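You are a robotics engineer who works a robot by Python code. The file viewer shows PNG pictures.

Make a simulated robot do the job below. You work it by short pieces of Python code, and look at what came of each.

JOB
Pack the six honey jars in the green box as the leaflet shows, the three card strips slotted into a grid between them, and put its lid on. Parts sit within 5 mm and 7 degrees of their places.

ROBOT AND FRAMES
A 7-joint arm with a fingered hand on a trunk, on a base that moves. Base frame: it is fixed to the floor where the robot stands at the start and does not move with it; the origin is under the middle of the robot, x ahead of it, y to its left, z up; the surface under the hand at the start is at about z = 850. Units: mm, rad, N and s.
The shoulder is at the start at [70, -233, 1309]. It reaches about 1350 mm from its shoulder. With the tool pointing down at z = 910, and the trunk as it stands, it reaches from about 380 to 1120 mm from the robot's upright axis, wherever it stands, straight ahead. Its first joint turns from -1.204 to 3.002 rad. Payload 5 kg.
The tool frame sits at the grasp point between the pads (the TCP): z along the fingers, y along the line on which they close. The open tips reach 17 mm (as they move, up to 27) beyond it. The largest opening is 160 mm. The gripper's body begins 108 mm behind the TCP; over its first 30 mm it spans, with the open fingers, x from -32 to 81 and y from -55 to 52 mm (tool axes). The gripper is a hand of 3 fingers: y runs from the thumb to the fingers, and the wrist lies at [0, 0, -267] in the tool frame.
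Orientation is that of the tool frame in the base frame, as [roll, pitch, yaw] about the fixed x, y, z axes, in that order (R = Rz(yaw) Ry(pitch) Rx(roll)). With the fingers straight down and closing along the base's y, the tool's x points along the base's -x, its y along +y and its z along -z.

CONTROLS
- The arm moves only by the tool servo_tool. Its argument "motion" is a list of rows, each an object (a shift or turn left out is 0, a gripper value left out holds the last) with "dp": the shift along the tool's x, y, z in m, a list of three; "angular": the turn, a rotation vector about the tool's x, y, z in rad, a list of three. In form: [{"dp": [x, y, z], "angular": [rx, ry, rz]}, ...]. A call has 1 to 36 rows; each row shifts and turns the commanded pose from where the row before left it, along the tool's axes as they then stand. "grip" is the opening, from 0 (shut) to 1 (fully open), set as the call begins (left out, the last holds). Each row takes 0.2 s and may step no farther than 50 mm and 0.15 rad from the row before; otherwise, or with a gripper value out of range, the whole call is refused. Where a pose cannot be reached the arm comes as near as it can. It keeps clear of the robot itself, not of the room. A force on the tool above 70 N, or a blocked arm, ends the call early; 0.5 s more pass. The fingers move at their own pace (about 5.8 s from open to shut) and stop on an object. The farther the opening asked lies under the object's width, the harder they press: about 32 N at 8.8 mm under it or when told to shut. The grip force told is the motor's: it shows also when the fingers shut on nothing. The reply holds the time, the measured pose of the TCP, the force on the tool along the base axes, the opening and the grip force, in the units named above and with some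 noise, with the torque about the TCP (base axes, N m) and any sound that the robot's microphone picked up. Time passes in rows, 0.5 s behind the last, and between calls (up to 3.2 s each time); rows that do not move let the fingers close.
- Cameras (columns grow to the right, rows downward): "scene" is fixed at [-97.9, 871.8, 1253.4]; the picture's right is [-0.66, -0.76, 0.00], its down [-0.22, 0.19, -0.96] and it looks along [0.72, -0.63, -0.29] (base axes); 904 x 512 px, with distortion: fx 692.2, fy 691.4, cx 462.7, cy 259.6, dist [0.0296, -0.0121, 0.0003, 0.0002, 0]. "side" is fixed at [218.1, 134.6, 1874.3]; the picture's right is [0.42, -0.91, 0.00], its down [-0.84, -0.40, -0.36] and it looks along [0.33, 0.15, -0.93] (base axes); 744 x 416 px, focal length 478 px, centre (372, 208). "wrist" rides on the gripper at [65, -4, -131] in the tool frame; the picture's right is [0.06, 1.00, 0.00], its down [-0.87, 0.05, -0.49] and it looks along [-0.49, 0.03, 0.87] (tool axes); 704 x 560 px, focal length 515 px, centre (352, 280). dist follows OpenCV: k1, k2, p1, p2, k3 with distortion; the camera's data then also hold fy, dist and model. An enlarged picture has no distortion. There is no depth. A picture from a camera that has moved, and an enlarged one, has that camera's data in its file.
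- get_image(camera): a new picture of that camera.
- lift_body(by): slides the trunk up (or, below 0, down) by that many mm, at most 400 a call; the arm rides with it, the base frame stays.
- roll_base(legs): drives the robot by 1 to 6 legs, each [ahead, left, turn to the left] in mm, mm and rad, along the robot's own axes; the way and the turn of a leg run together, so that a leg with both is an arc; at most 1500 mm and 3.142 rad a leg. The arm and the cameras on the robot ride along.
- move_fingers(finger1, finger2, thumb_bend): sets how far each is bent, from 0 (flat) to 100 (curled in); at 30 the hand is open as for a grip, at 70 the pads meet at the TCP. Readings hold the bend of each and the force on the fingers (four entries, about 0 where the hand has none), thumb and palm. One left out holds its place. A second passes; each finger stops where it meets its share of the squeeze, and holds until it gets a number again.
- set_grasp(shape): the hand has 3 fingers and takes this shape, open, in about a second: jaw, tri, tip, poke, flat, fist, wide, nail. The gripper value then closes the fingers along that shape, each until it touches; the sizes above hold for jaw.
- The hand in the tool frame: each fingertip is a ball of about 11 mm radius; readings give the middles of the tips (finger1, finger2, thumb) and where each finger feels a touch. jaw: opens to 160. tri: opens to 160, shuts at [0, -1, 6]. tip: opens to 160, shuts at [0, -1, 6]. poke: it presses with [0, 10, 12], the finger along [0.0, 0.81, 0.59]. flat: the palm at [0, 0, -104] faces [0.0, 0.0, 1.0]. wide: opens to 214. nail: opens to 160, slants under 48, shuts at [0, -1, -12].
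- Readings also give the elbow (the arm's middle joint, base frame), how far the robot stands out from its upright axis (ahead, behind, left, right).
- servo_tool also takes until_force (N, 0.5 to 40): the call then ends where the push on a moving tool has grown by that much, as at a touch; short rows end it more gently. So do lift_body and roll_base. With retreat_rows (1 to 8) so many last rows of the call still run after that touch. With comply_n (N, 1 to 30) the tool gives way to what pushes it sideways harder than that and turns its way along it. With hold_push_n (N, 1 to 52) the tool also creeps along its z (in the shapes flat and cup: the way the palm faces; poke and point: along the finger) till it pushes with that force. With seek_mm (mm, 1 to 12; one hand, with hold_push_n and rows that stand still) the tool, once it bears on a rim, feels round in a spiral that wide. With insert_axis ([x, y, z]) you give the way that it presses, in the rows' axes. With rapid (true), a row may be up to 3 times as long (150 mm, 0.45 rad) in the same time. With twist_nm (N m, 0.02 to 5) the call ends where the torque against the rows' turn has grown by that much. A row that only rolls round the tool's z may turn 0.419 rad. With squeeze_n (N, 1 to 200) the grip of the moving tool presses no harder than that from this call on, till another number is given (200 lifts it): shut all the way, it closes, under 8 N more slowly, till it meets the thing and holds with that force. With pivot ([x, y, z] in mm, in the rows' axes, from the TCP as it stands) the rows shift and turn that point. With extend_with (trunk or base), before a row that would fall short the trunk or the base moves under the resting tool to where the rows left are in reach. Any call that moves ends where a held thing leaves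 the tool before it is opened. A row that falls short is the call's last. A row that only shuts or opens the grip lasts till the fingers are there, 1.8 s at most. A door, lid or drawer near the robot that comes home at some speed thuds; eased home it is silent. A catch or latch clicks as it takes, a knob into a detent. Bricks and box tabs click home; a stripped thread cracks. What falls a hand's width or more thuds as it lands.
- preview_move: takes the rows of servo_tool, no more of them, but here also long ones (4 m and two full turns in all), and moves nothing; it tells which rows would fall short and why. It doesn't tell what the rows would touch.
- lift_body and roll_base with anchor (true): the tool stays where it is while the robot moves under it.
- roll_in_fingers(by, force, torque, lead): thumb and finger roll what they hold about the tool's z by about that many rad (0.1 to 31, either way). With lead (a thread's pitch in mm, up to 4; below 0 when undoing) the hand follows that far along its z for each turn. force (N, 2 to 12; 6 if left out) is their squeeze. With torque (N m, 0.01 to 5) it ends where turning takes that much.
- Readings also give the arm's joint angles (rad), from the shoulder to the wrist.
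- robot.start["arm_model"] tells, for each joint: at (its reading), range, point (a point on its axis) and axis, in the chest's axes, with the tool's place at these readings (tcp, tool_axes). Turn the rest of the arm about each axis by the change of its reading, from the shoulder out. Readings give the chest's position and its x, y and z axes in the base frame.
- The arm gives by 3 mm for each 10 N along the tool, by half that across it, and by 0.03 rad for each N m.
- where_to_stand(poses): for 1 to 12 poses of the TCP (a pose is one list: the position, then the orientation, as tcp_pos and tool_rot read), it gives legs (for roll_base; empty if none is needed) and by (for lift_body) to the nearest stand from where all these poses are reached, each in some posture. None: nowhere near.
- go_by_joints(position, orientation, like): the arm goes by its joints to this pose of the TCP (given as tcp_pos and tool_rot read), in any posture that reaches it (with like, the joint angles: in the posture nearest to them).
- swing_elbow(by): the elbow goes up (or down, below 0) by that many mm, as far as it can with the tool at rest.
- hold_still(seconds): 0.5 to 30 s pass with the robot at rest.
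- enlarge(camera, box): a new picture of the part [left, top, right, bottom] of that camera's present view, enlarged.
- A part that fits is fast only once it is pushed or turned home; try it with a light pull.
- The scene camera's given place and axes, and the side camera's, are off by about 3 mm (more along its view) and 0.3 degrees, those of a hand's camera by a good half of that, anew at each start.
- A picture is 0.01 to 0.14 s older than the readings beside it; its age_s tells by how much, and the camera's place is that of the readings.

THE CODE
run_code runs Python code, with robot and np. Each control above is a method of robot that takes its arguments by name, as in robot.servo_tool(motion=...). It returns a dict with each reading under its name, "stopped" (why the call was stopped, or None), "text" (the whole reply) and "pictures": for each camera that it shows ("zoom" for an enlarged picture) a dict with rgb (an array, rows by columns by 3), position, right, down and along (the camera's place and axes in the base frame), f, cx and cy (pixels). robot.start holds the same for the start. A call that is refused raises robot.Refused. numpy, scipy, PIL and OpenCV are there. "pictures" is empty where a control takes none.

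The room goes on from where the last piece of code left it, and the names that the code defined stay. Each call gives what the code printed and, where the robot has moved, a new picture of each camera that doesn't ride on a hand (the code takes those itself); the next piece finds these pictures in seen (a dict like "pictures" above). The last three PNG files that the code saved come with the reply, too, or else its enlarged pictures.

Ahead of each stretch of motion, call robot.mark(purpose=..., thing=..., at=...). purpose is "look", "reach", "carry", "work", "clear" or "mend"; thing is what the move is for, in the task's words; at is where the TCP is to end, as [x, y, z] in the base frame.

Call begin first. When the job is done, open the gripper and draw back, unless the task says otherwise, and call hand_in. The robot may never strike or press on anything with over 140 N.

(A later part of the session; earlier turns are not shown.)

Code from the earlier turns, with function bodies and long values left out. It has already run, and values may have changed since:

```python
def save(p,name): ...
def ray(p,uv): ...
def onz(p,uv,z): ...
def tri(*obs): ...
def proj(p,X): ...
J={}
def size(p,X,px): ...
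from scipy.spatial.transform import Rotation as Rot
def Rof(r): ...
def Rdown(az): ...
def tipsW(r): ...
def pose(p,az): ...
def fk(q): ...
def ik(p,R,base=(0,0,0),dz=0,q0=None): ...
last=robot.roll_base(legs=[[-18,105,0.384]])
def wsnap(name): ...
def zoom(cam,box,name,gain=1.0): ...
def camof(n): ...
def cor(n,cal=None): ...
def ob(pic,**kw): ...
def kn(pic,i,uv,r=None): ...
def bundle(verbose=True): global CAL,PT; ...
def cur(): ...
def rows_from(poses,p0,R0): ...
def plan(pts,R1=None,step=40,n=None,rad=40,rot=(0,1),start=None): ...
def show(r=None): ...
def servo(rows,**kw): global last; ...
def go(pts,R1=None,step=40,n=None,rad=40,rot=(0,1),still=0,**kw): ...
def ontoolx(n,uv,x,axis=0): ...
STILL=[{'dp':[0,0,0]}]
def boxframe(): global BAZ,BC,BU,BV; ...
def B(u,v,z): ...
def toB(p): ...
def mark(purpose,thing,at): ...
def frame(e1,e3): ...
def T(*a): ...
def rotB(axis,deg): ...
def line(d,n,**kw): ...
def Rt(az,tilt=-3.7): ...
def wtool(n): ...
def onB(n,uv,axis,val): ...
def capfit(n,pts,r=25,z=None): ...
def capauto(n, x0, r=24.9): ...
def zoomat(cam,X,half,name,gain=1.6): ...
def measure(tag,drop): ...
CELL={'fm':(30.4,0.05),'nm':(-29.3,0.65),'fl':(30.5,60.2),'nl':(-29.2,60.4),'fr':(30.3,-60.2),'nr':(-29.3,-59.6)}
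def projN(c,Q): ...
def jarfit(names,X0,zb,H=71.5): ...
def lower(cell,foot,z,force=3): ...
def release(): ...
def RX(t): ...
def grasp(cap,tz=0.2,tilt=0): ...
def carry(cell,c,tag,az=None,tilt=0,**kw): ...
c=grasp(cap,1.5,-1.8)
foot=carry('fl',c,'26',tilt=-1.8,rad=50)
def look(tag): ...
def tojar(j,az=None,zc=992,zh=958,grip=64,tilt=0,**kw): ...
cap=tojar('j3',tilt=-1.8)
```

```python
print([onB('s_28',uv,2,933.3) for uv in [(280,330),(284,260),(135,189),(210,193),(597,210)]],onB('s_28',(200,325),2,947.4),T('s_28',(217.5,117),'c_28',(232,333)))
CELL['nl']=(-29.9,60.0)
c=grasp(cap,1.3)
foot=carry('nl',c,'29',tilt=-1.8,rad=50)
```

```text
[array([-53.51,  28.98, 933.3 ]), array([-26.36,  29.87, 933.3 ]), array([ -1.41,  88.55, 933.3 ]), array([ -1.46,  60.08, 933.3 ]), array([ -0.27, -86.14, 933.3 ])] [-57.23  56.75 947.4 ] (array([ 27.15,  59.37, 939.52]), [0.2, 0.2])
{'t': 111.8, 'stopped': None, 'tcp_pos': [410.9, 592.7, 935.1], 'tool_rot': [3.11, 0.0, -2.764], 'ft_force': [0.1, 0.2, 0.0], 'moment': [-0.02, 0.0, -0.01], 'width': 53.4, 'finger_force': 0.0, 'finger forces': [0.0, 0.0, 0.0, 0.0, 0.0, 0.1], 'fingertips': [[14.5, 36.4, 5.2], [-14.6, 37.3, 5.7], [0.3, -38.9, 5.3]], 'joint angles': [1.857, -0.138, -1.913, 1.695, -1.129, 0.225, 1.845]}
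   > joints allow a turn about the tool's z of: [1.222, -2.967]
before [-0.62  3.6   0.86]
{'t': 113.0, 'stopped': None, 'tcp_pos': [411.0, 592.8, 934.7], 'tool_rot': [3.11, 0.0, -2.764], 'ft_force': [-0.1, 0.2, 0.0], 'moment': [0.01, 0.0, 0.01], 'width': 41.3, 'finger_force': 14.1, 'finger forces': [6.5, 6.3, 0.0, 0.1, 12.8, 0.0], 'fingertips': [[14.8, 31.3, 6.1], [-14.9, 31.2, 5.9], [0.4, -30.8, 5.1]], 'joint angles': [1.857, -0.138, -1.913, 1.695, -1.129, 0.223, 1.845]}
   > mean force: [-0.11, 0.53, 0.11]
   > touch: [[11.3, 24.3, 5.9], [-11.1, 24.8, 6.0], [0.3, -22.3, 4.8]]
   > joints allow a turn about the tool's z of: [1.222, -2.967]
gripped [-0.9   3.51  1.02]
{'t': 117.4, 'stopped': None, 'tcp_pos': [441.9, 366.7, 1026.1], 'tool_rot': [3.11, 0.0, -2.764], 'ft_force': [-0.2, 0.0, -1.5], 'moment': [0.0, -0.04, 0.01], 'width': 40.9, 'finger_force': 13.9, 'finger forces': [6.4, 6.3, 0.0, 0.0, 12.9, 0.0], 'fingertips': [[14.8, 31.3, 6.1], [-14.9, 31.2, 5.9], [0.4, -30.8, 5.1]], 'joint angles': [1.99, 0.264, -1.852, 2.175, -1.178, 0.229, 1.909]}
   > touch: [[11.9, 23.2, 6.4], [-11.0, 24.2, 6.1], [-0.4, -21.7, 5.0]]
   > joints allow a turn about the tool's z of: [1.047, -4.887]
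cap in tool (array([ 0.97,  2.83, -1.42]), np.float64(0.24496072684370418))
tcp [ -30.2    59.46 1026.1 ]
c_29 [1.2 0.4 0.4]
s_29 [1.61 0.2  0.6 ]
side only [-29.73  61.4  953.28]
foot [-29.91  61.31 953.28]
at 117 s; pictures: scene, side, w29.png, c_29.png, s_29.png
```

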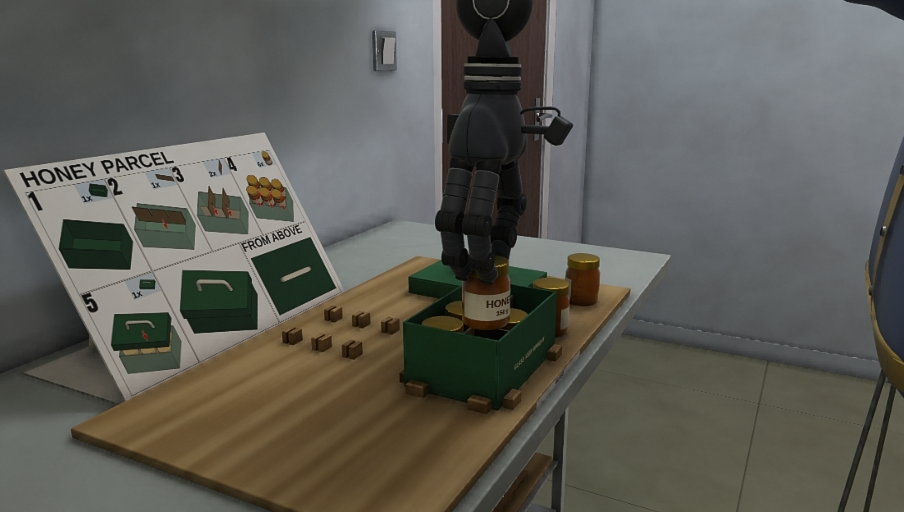

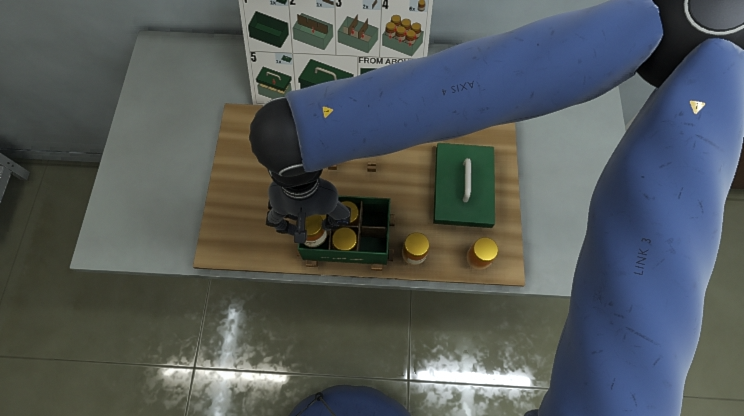

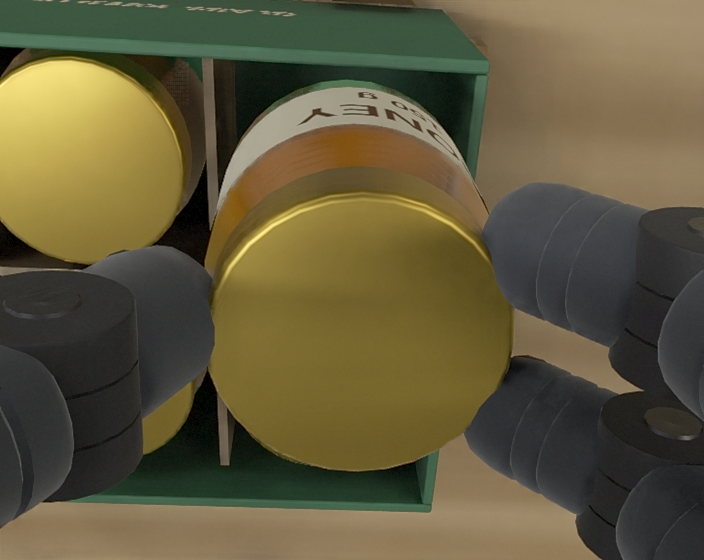

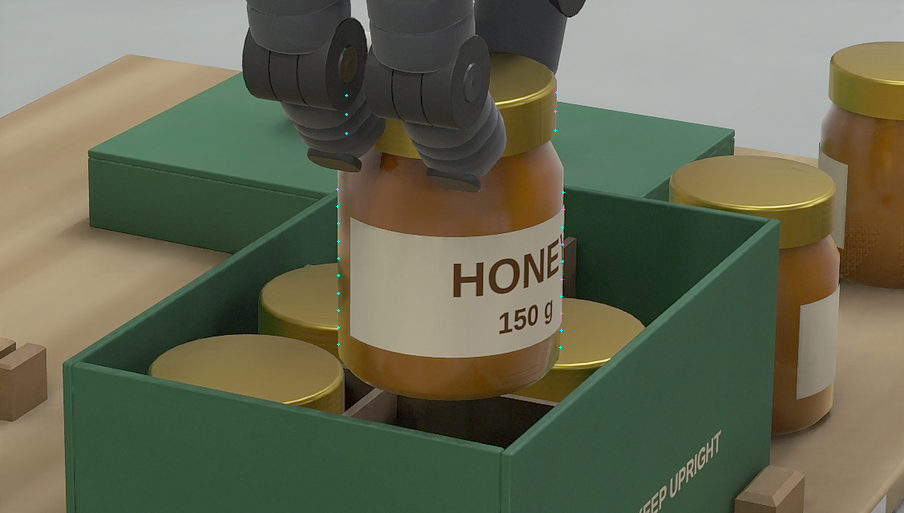

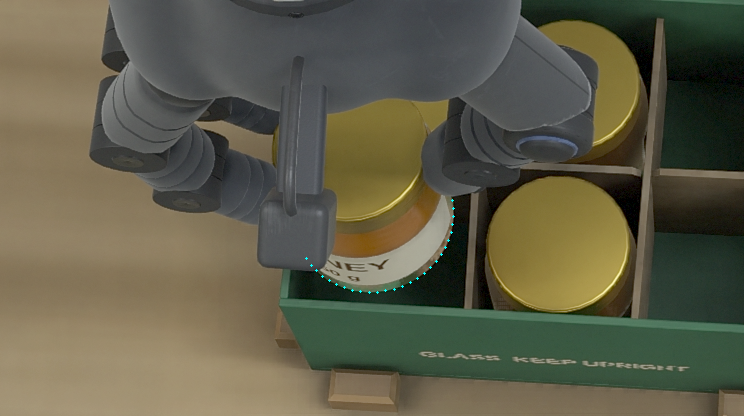

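```python
CELL['nl']=(-29.4,60.0)
lower('nl',foot,965.8)
look('30')
```

```text
{'t': 120.9, 'stopped': None, 'tcp_pos': [443.1, 363.1, 965.0], 'tool_rot': [3.11, 0.0, -2.764], 'ft_force': [1.1, -0.1, -2.5], 'moment': [0.01, 0.0, -0.01], 'width': 40.9, 'finger_force': 14.2, 'finger forces': [6.4, 6.3, 0.1, 0.1, 12.9, 0.0], 'fingertips': [[14.8, 31.3, 6.1], [-14.9, 31.2, 5.9], [0.4, -30.8, 5.1]], 'joint angles': [1.913, 0.25, -1.909, 2.168, -1.152, 0.124, 1.897]}
   > touch: [[12.3, 23.1, 6.0], [-11.1, 24.2, 5.7], [-0.3, -22.0, 5.3]]
   > joints allow a turn about the tool's z of: [1.047, -4.887]
[-30.43  55.68 965.  ]
at 121 s; pictures: scene, side, w30.png, c_30.png, s_30.png
```

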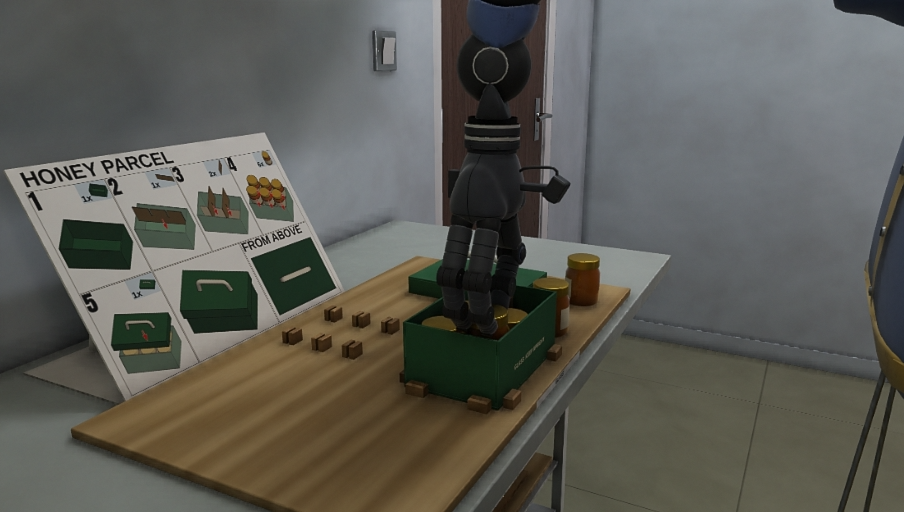

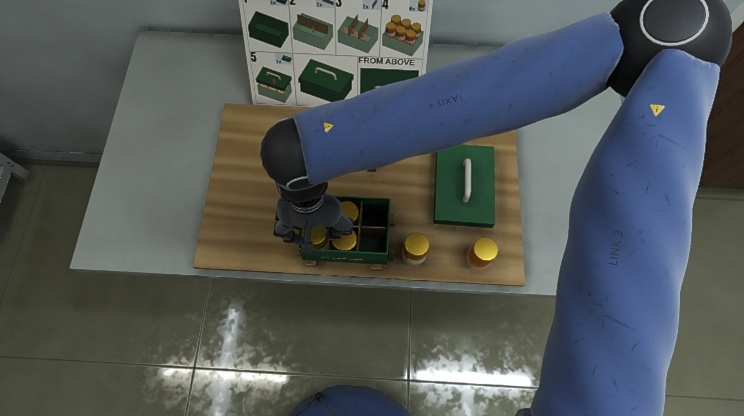

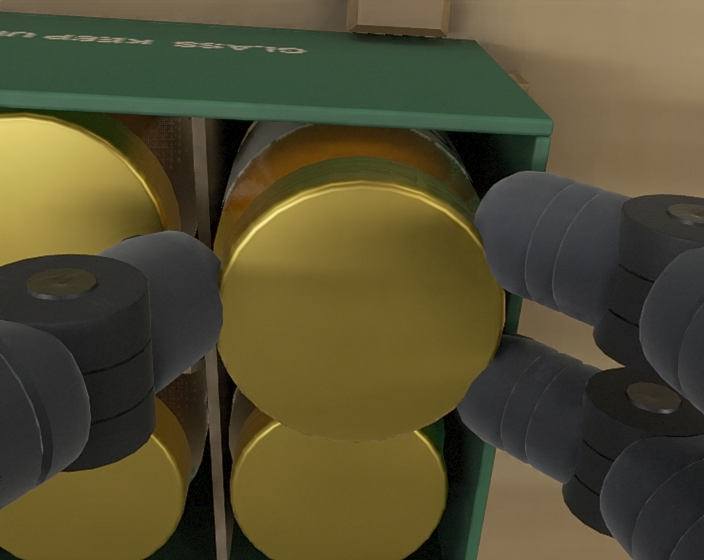

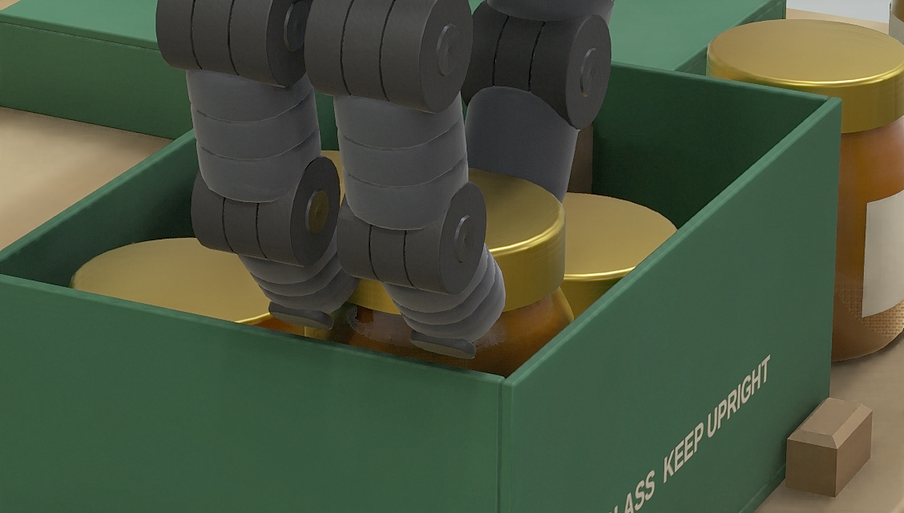

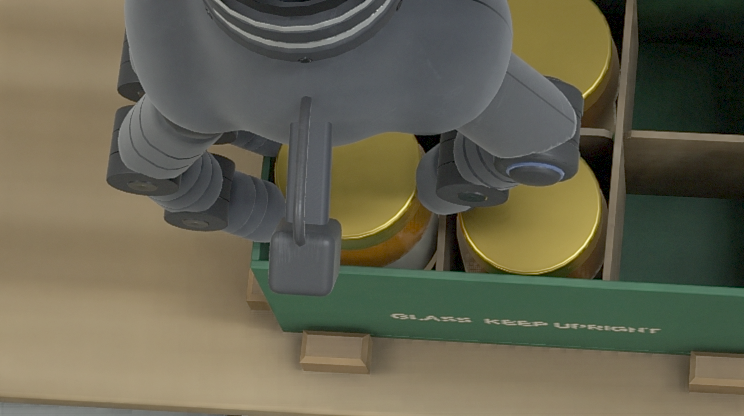

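```python
release()
cap=tojar('j6',tilt=0)
zoom('side',[292,190,400,265],'s_31',1.8)
zoom('scene',[400,270,565,350],'c_31',1.6)
```

```text
{'t': 122.0, 'stopped': None, 'tcp_pos': [443.0, 363.4, 964.9], 'tool_rot': [3.11, 0.0, -2.764], 'ft_force': [-0.8, 0.5, -0.3], 'moment': [-0.04, -0.02, -0.01], 'width': 49.5, 'finger_force': 0.1, 'finger forces': [0.0, 0.0, 0.1, 0.0, 0.1, 0.0], 'fingertips': [[14.9, 35.0, 5.5], [-14.8, 34.4, 6.5], [-0.3, -36.1, 3.9]], 'joint angles': [1.911, 0.248, -1.909, 2.168, -1.152, 0.124, 1.897]}
   > mean force: [-0.2, -0.17, -0.88]
   > joints allow a turn about the tool's z of: [1.047, -4.887]
{'t': 126.1, 'stopped': None, 'tcp_pos': [570.7, 40.2, 958.3], 'tool_rot': [-3.14, -0.001, -2.753], 'ft_force': [0.9, -0.2, -0.4], 'moment': [-0.01, 0.07, 0.02], 'width': 63.2, 'finger_force': 0.0, 'finger forces': [0.0, 0.0, 0.0, 0.0, 0.1, 0.0], 'fingertips': [[14.8, 42.3, 5.8], [-14.8, 41.9, 6.4], [0.1, -43.0, 5.4]], 'joint angles': [2.021, 0.92, -2.119, 2.356, -1.262, 0.061, 1.368]}
   > joints allow a turn about the tool's z of: [1.571, -4.363]
cap (array([ 1.25,  2.03, 23.28]), np.float64(0.045107642051167574))
at 126 s; pictures: scene, side, wj6.png, s_31.png, c_31.png
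```

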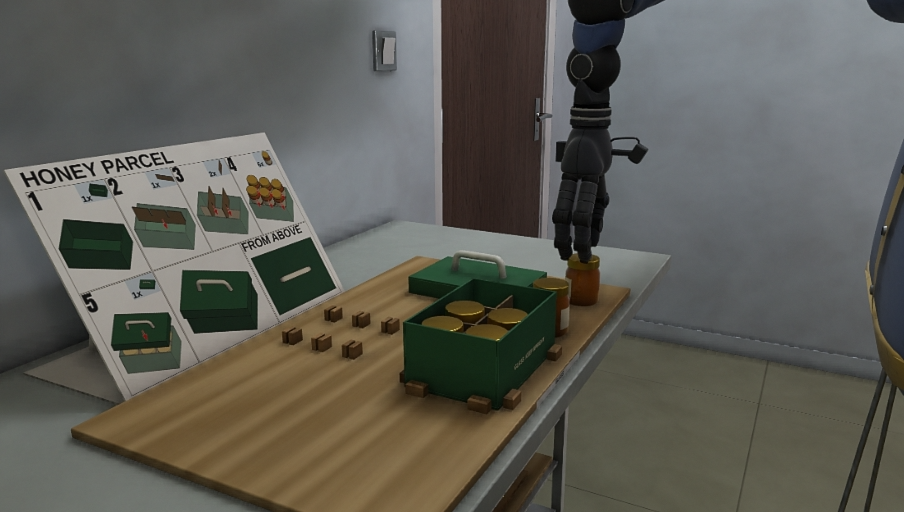

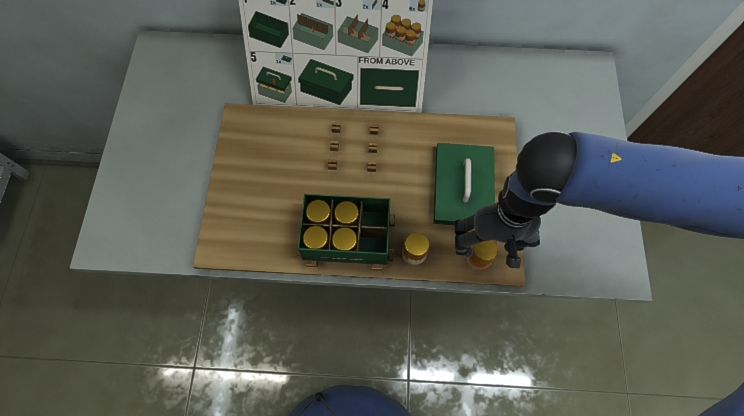

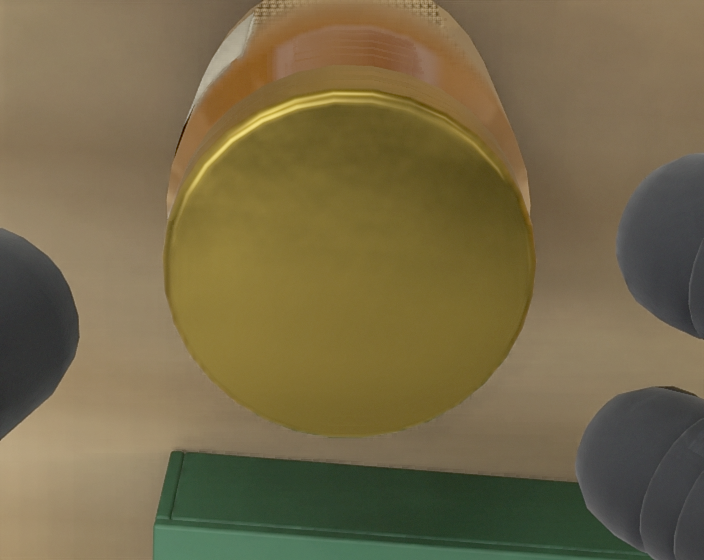

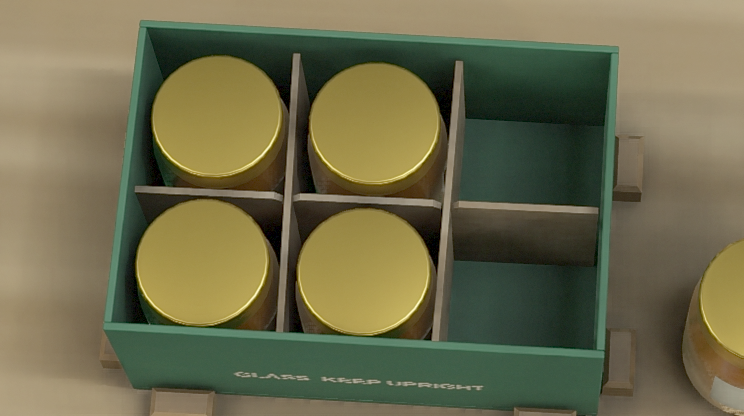

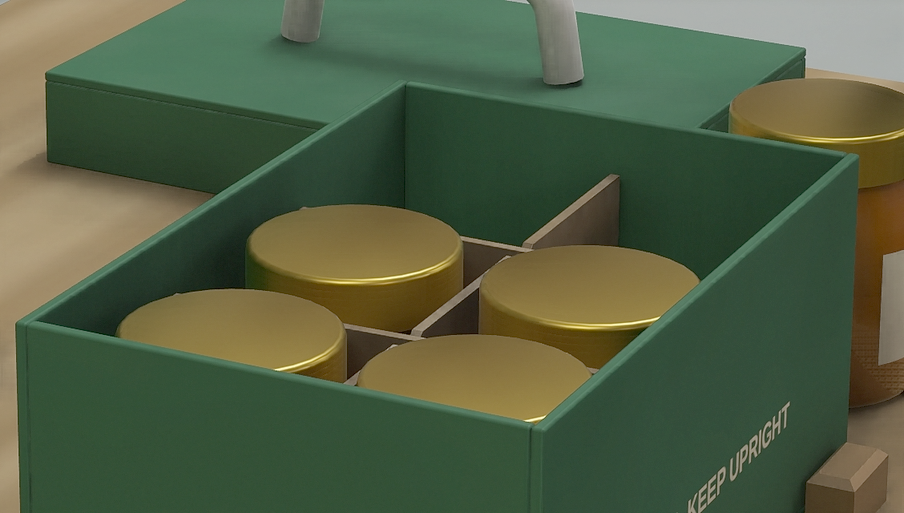

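```python
CELL['nr']=(-29.6,-59.4);CELL['fr']=(29.7,-59.9)
c=grasp(cap,0.9)
foot=carry('nr',c,'32',rad=40)
```

```text
{'t': 127.3, 'stopped': None, 'tcp_pos': [569.2, 37.8, 935.0], 'tool_rot': [-3.14, -0.001, -2.753], 'ft_force': [0.3, -0.4, -0.1], 'moment': [0.03, -0.01, 0.01], 'width': 54.7, 'finger_force': 0.1, 'finger forces': [0.0, 0.0, 0.1, 0.0, 0.1, 0.0], 'fingertips': [[15.5, 38.4, 7.4], [-15.6, 36.7, 5.9], [-0.1, -38.4, 3.4]], 'joint angles': [1.991, 0.916, -2.143, 2.351, -1.236, 0.017, 1.361]}
   > joints allow a turn about the tool's z of: [1.571, -4.363]
before [-0.13  3.08  0.08]
{'t': 128.7, 'stopped': None, 'tcp_pos': [569.2, 37.7, 935.1], 'tool_rot': [-3.14, -0.001, -2.753], 'ft_force': [-0.2, 0.0, 0.5], 'moment': [0.04, -0.06, -0.01], 'width': 40.9, 'finger_force': 13.9, 'finger forces': [5.7, 6.4, 0.0, 0.0, 12.8, 0.0], 'fingertips': [[15.2, 30.9, 5.7], [-14.2, 30.9, 6.5], [0.0, -32.8, 5.7]], 'joint angles': [1.991, 0.916, -2.143, 2.351, -1.236, 0.017, 1.361]}
   > mean force: [-0.09, 0.09, 0.16]
   > touch: [[11.4, 22.9, 5.5], [-10.4, 23.7, 6.7], [0.4, -22.2, 5.0]]
   > joints allow a turn about the tool's z of: [1.571, -4.363]
gripped [-0.    3.14 -0.02]
{'t': 132.3, 'stopped': None, 'tcp_pos': [488.9, 255.5, 1024.4], 'tool_rot': [3.137, 0.0, -2.763], 'ft_force': [0.7, 0.6, -1.9], 'moment': [-0.04, 0.0, -0.04], 'width': 40.8, 'finger_force': 13.8, 'finger forces': [5.8, 5.9, 0.0, 0.0, 12.3, 0.0], 'fingertips': [[15.2, 30.9, 5.7], [-14.2, 30.9, 6.5], [0.0, -32.8, 5.7]], 'joint angles': [2.073, 0.45, -1.979, 2.293, -1.143, 0.22, 1.803]}
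   > touch: [[12.2, 22.5, 6.3], [-10.9, 24.6, 7.2], [-0.2, -22.0, 5.5]]
   > joints allow a turn about the tool's z of: [1.222, -4.712]
cap in tool (array([ 0.56,  3.13, -0.26]), np.float64(0.05844555311912991))
tcp [ -28.07  -61.24 1024.4 ]
c_32 [0.93 0.2  0.  ]
s_32 [ 1.64  1.6  -0.8 ]
side only [-28.95 -58.19 952.62]
foot [-28.47 -58.16 952.62]
at 132 s; pictures: scene, side, w32.png, c_32.png, s_32.png
```

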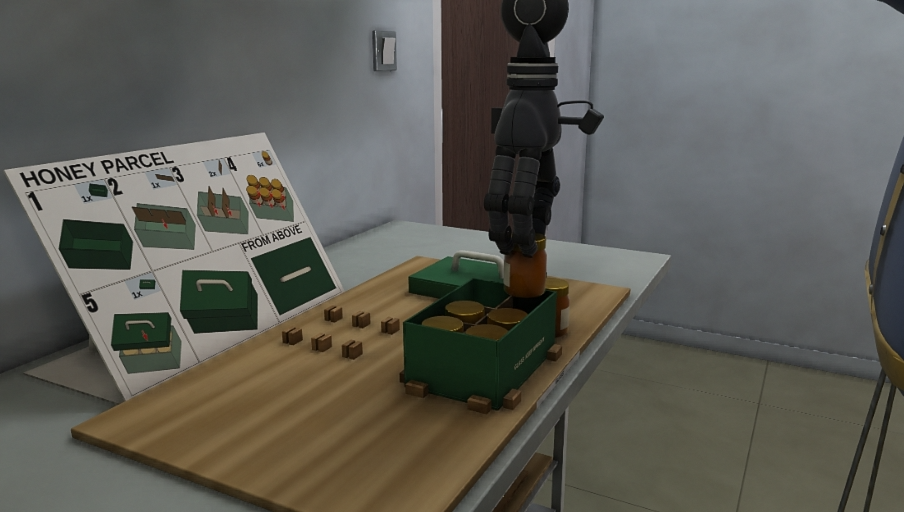

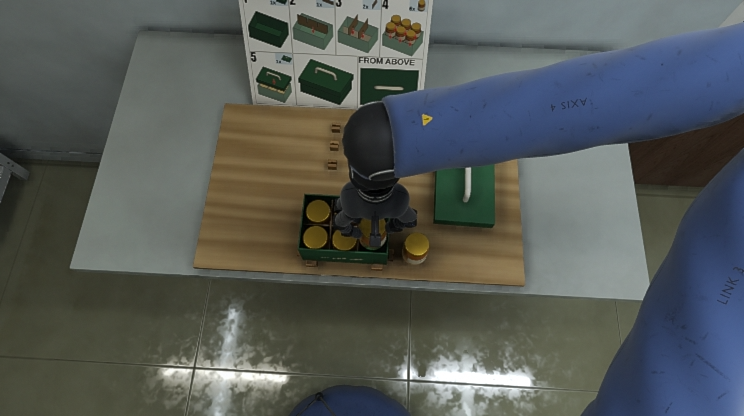

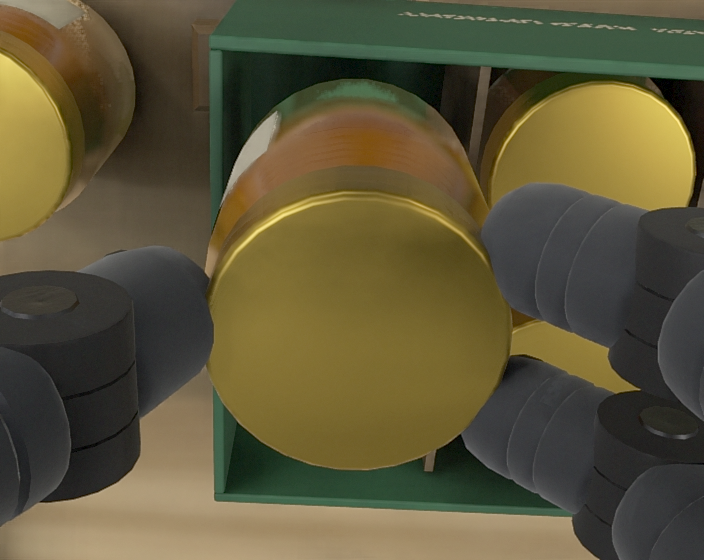

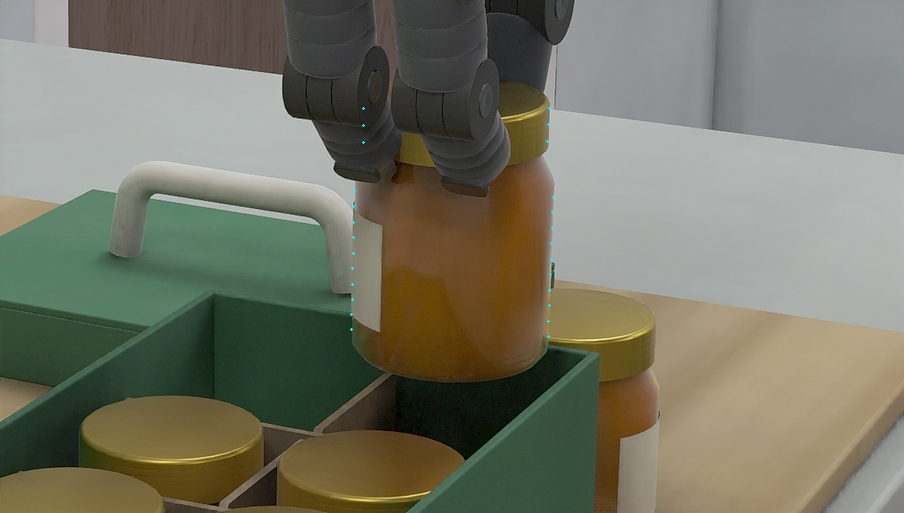

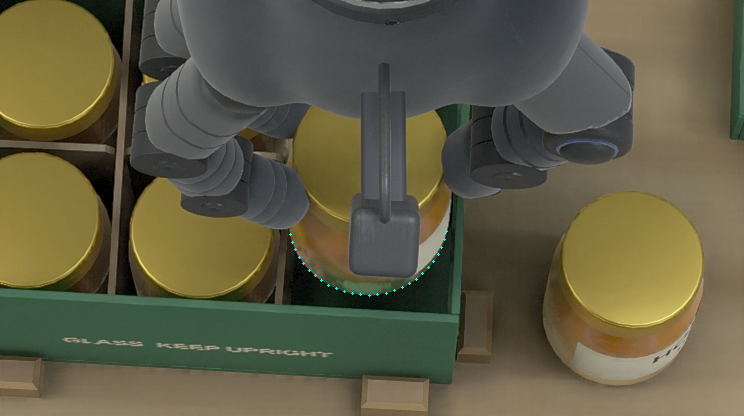

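```python
CELL['nr']=(-29.1,-58.8)
lower('nr',foot,964.0)
look('33')
```

```text
{'t': 135.5, 'stopped': None, 'tcp_pos': [488.6, 256.7, 964.4], 'tool_rot': [3.137, 0.0, -2.763], 'ft_force': [0.4, 0.3, -2.6], 'moment': [0.01, -0.04, -0.01], 'width': 40.8, 'finger_force': 13.7, 'finger forces': [5.8, 6.2, 0.1, 0.0, 12.4, 0.0], 'fingertips': [[15.2, 30.9, 5.7], [-14.2, 30.9, 6.5], [0.0, -32.8, 5.7]], 'joint angles': [1.986, 0.431, -2.028, 2.281, -1.121, 0.108, 1.794]}
   > touch: [[12.0, 22.6, 5.3], [-11.5, 24.2, 6.8], [-0.3, -21.3, 5.2]]
   > joints allow a turn about the tool's z of: [1.222, -4.712]
[-27.9  -60.02 964.4 ]
at 136 s; pictures: scene, side, w33.png, c_33.png, s_33.png
```

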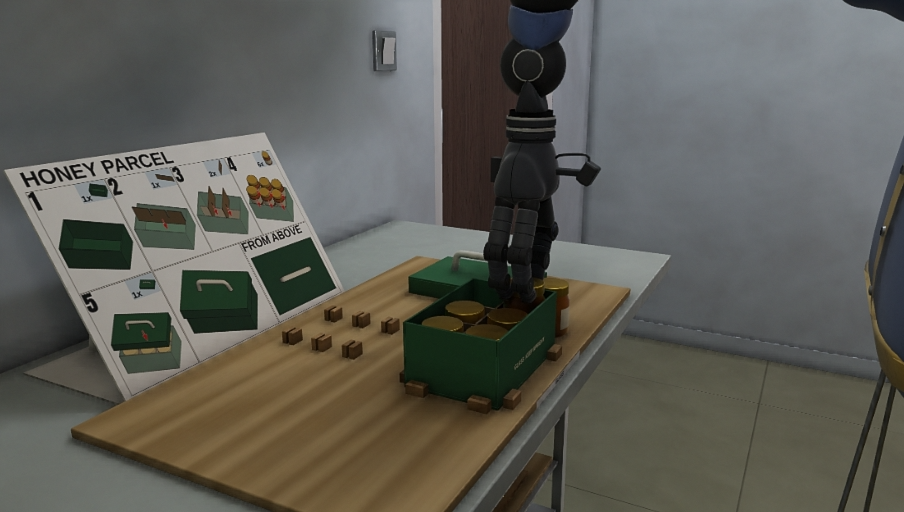

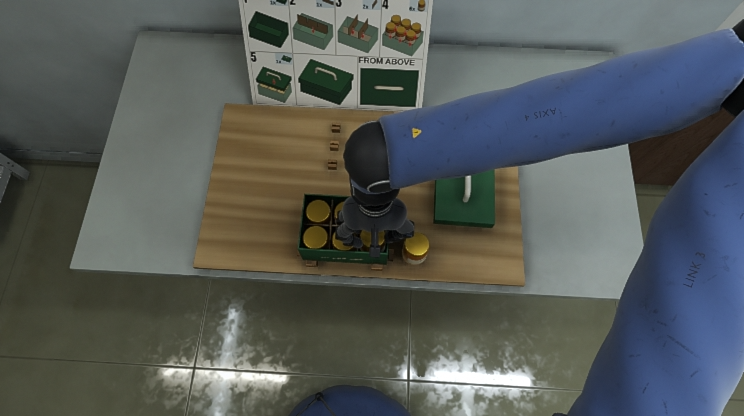

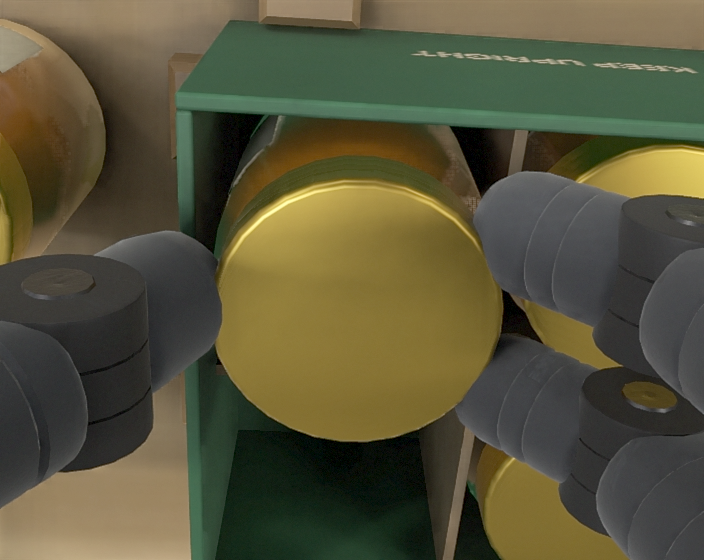

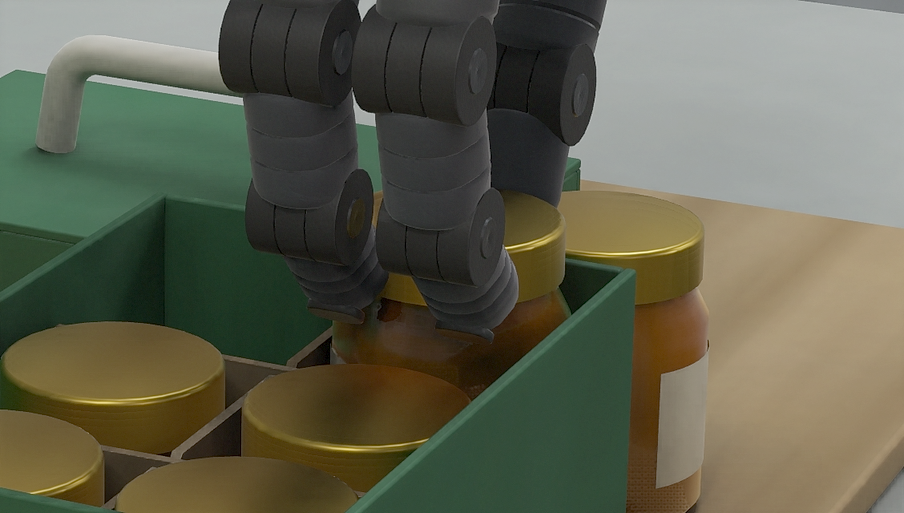

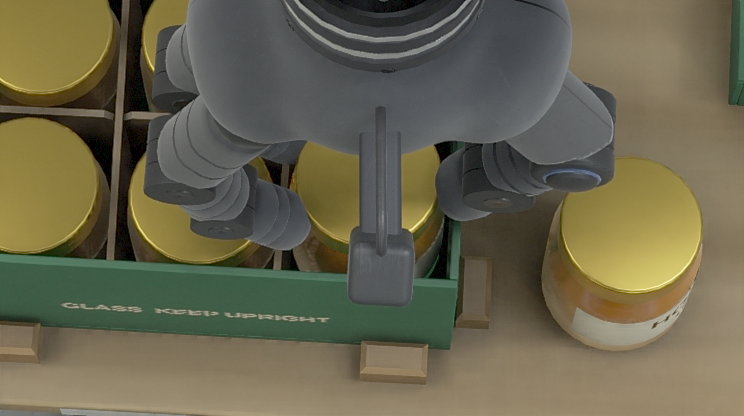

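```python
release()
cap=tojar('j5',az=BAZ+160,zc=988,rot=(0.05,0.85))
zoom('side',[292,190,400,265],'s_34',1.8)
zoom('scene',[430,235,610,350],'c_34',1.6)
```

```text
{'t': 136.7, 'stopped': None, 'tcp_pos': [488.5, 256.6, 964.3], 'tool_rot': [3.134, 0.0, -2.764], 'ft_force': [-0.3, -0.3, -0.1], 'moment': [0.02, -0.01, -0.04], 'width': 48.4, 'finger_force': 0.1, 'finger forces': [0.0, 0.0, 0.0, 0.0, 0.0, 0.0], 'fingertips': [[14.8, 34.6, 5.8], [-15.5, 34.9, 7.4], [-0.5, -36.0, 4.5]], 'joint angles': [1.986, 0.431, -2.028, 2.281, -1.121, 0.108, 1.794]}
   > mean force: [0.04, -0.14, -1.03]
   > joints allow a turn about the tool's z of: [1.222, -4.712]
{'t': 139.8, 'stopped': None, 'tcp_pos': [520.3, 168.3, 957.7], 'tool_rot': [-3.139, 0.001, -1.536], 'ft_force': [0.1, 0.4, 0.2], 'moment': [0.03, 0.0, 0.02], 'width': 62.7, 'finger_force': 0.1, 'finger forces': [0.0, 0.0, 0.0, 0.0, 0.0, 0.0], 'fingertips': [[15.5, 42.6, 6.1], [-14.4, 43.2, 6.6], [0.4, -43.7, 4.5]], 'joint angles': [2.044, 0.588, -2.143, 2.342, -1.1, 0.079, 0.44]}
   > joints allow a turn about the tool's z of: [2.443, -3.491]
cap (array([-3.48,  2.25, 25.05]), np.float64(0.09177734256204673))
at 140 s; pictures: scene, side, wj5.png, s_34.png, c_34.png
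```

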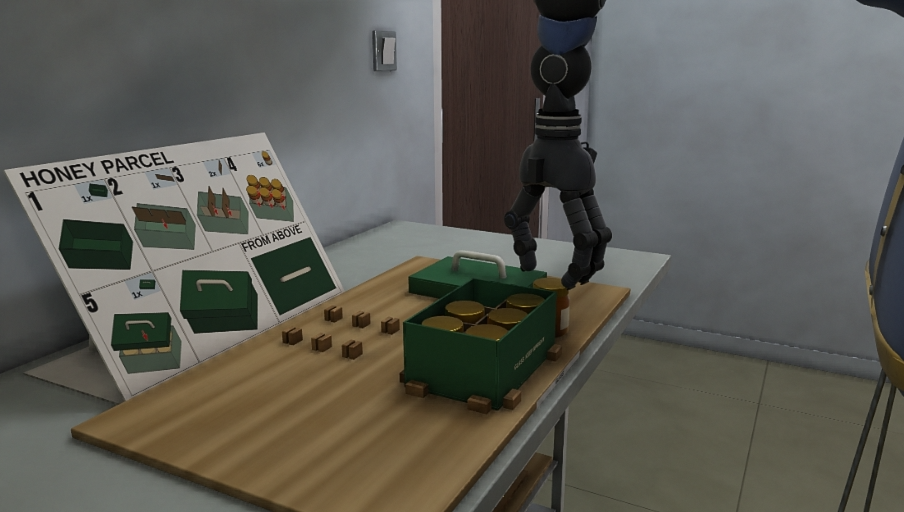

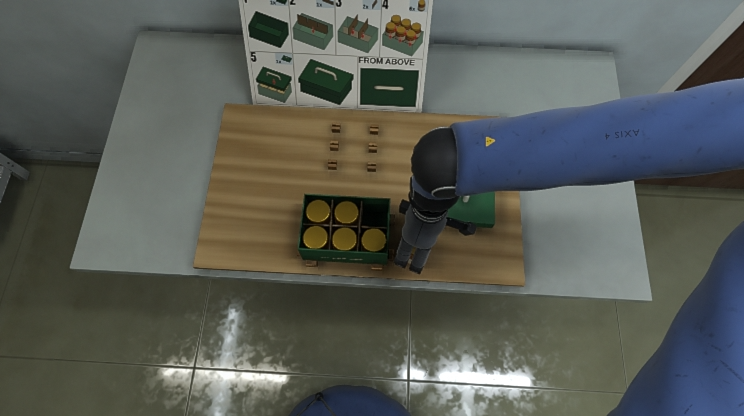

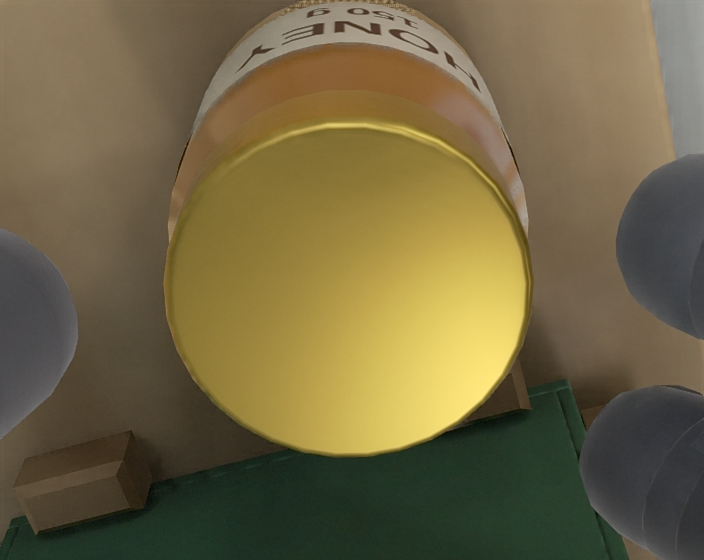

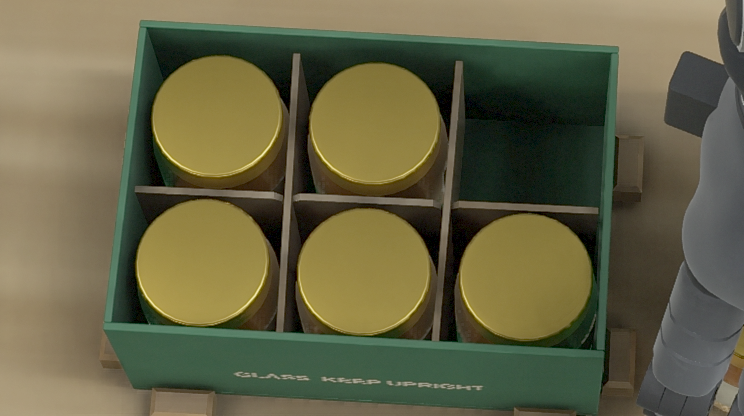

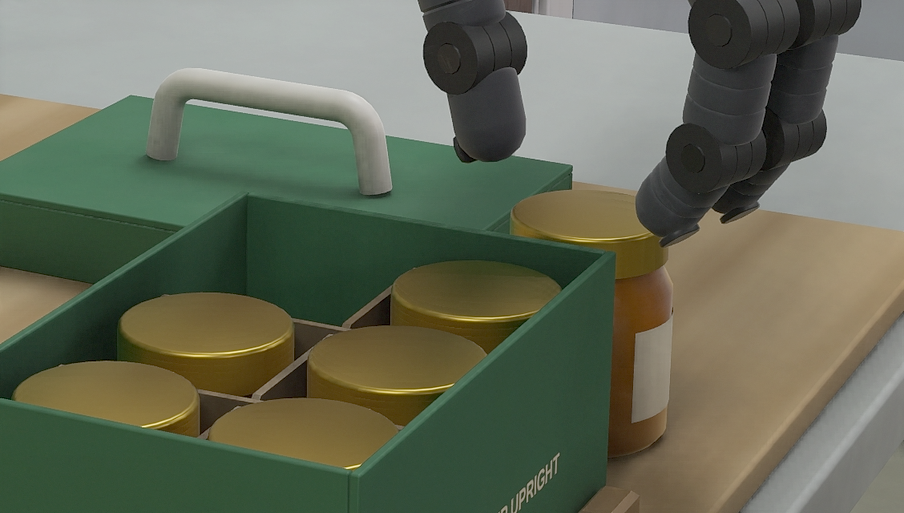

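```python
c=grasp(cap+[0.4,0,0],1.7)
foot=carry('fr',c+[0.4,0,-0.8],'35',rad=22,rot=(0.25,0.95))
```

```text
{'t': 141.0, 'stopped': None, 'tcp_pos': [520.6, 173.1, 934.2], 'tool_rot': [-3.139, 0.001, -1.536], 'ft_force': [0.5, 0.6, -0.1], 'moment': [0.01, 0.04, 0.0], 'width': 54.4, 'finger_force': 0.1, 'finger forces': [0.0, 0.1, 0.0, 0.2, 0.0, 0.1], 'fingertips': [[14.9, 37.4, 6.0], [-14.6, 36.4, 6.0], [-0.1, -39.3, 3.9]], 'joint angles': [2.002, 0.574, -2.152, 2.328, -1.091, 0.037, 0.436]}
   > joints allow a turn about the tool's z of: [2.618, -3.491]
before [0.7  2.51 0.46]
{'t': 141.9, 'stopped': None, 'tcp_pos': [521.1, 173.3, 935.6], 'tool_rot': [-3.139, 0.001, -1.536], 'ft_force': [0.1, -1.1, 0.6], 'moment': [-0.01, -0.01, 0.03], 'width': 41.8, 'finger_force': 11.9, 'finger forces': [1.0, 2.0, 0.1, 0.0, 2.5, 0.0], 'fingertips': [[14.5, 32.4, 6.3], [-15.0, 30.0, 6.7], [-0.6, -32.5, 4.9]], 'joint angles': [2.004, 0.576, -2.152, 2.328, -1.091, 0.038, 0.435]}
   > touch: [[10.9, 24.2, 6.9], [-10.8, 22.1, 7.1], [0.9, -23.6, 4.7]]
   > joints allow a turn about the tool's z of: [2.618, -3.491]
gripped [0.52 2.65 2.13]
Traceback (most recent call last):
  File "code57", line 2, in <module>
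    c=grasp(cap+[0.4,0,0],1.7)
  File "code48", line 11, in grasp
    f=last['finger forces'];assert min(f[0],f[1])>3 and f[4]>8 and c[2]<tz+1.5
                                   ^^^^^^^^^^^^^^^^^^^^^^^^^^^^^^^^^^^^^^^^^^^
AssertionError
at 142 s; pictures: scene, side, wg.png
```

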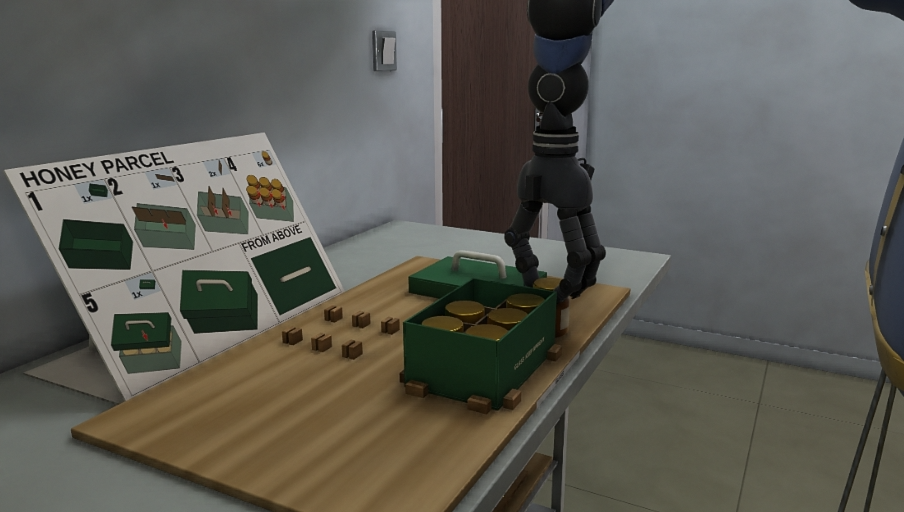

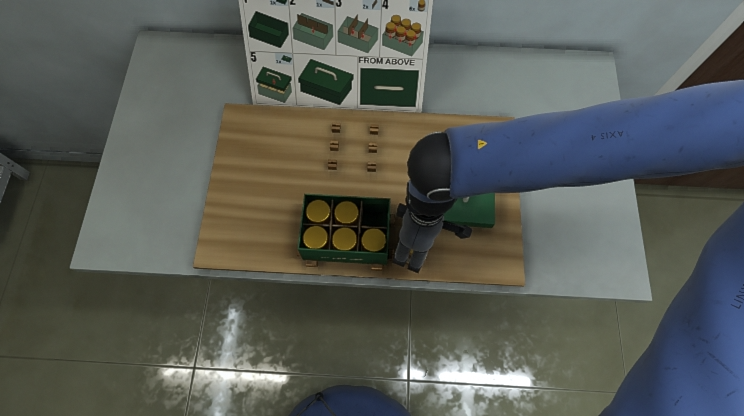

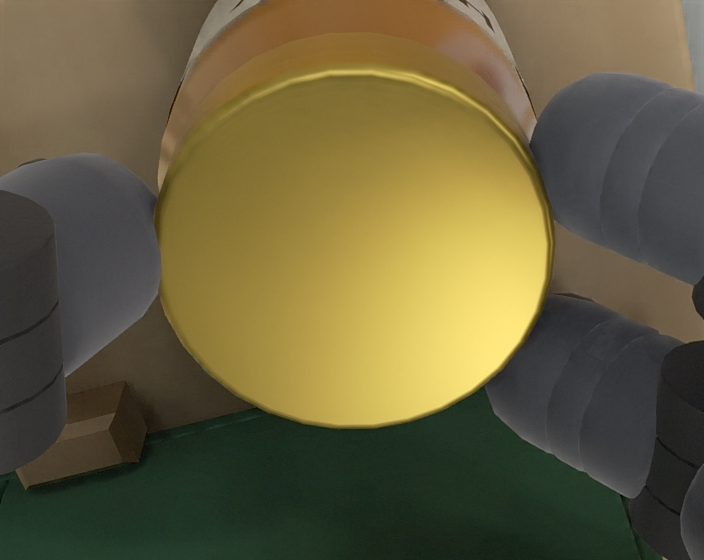

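```python
servo(STILL,grip=0,squeeze_n=14)
zoom('wrist',[220,130,490,370],'wg',1.6);c=capauto('wg',[0,3,1.5])[0];print('gripped',c)
f=last['finger forces'];assert min(f[0],f[1])>3 and f[4]>8 and c[2]<3
foot=carry('fr',c,'35',rad=22,rot=(0.25,0.95))
```

```text
{'t': 143.2, 'stopped': None, 'tcp_pos': [520.4, 173.7, 936.7], 'tool_rot': [-3.138, 0.001, -1.536], 'ft_force': [0.2, 0.4, 0.6], 'moment': [-0.01, -0.01, -0.02], 'width': 41.5, 'finger_force': 13.4, 'finger forces': [6.2, 5.5, 0.0, 0.1, 12.0, 0.0], 'fingertips': [[14.5, 31.0, 6.0], [-14.8, 30.7, 5.9], [0.5, -31.9, 4.4]], 'joint angles': [2.004, 0.576, -2.15, 2.328, -1.093, 0.038, 0.436]}
   > mean force: [-0.05, -0.04, 0.0]
   > touch: [[11.8, 24.5, 6.3], [-11.3, 22.3, 6.6], [1.3, -23.2, 4.8]]
   > joints allow a turn about the tool's z of: [2.618, -3.491]
gripped [0.24 2.77 2.15]
{'t': 147.1, 'stopped': None, 'tcp_pos': [542.0, 277.2, 1025.8], 'tool_rot': [-3.134, -0.003, -2.76], 'ft_force': [-0.3, 0.8, -2.4], 'moment': [-0.02, -0.05, 0.0], 'width': 41.5, 'finger_force': 13.9, 'finger forces': [6.2, 5.5, 0.0, 0.0, 11.8, 0.0], 'fingertips': [[14.5, 31.0, 6.0], [-14.8, 30.7, 5.9], [0.5, -31.9, 4.4]], 'joint angles': [2.07, 0.438, -2.009, 2.159, -1.157, 0.26, 1.677]}
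   > touch: [[12.2, 24.9, 7.1], [-10.9, 22.2, 6.1], [1.9, -22.6, 5.1]]
   > joints allow a turn about the tool's z of: [1.222, -4.712]
cap in tool (array([2.16, 2.62, 0.11]), np.float64(0.05999631224764812))
tcp [  29.29  -60.92 1025.8 ]
c_35 [ 1.01 -1.1   0.  ]
s_35 [ 1.75  0.1  -0.6 ]
side only [ 28.69 -59.34 951.85]
foot [ 28.06 -59.37 951.85]
at 147 s; pictures: scene, side, w35.png, c_35.png, s_35.png
```

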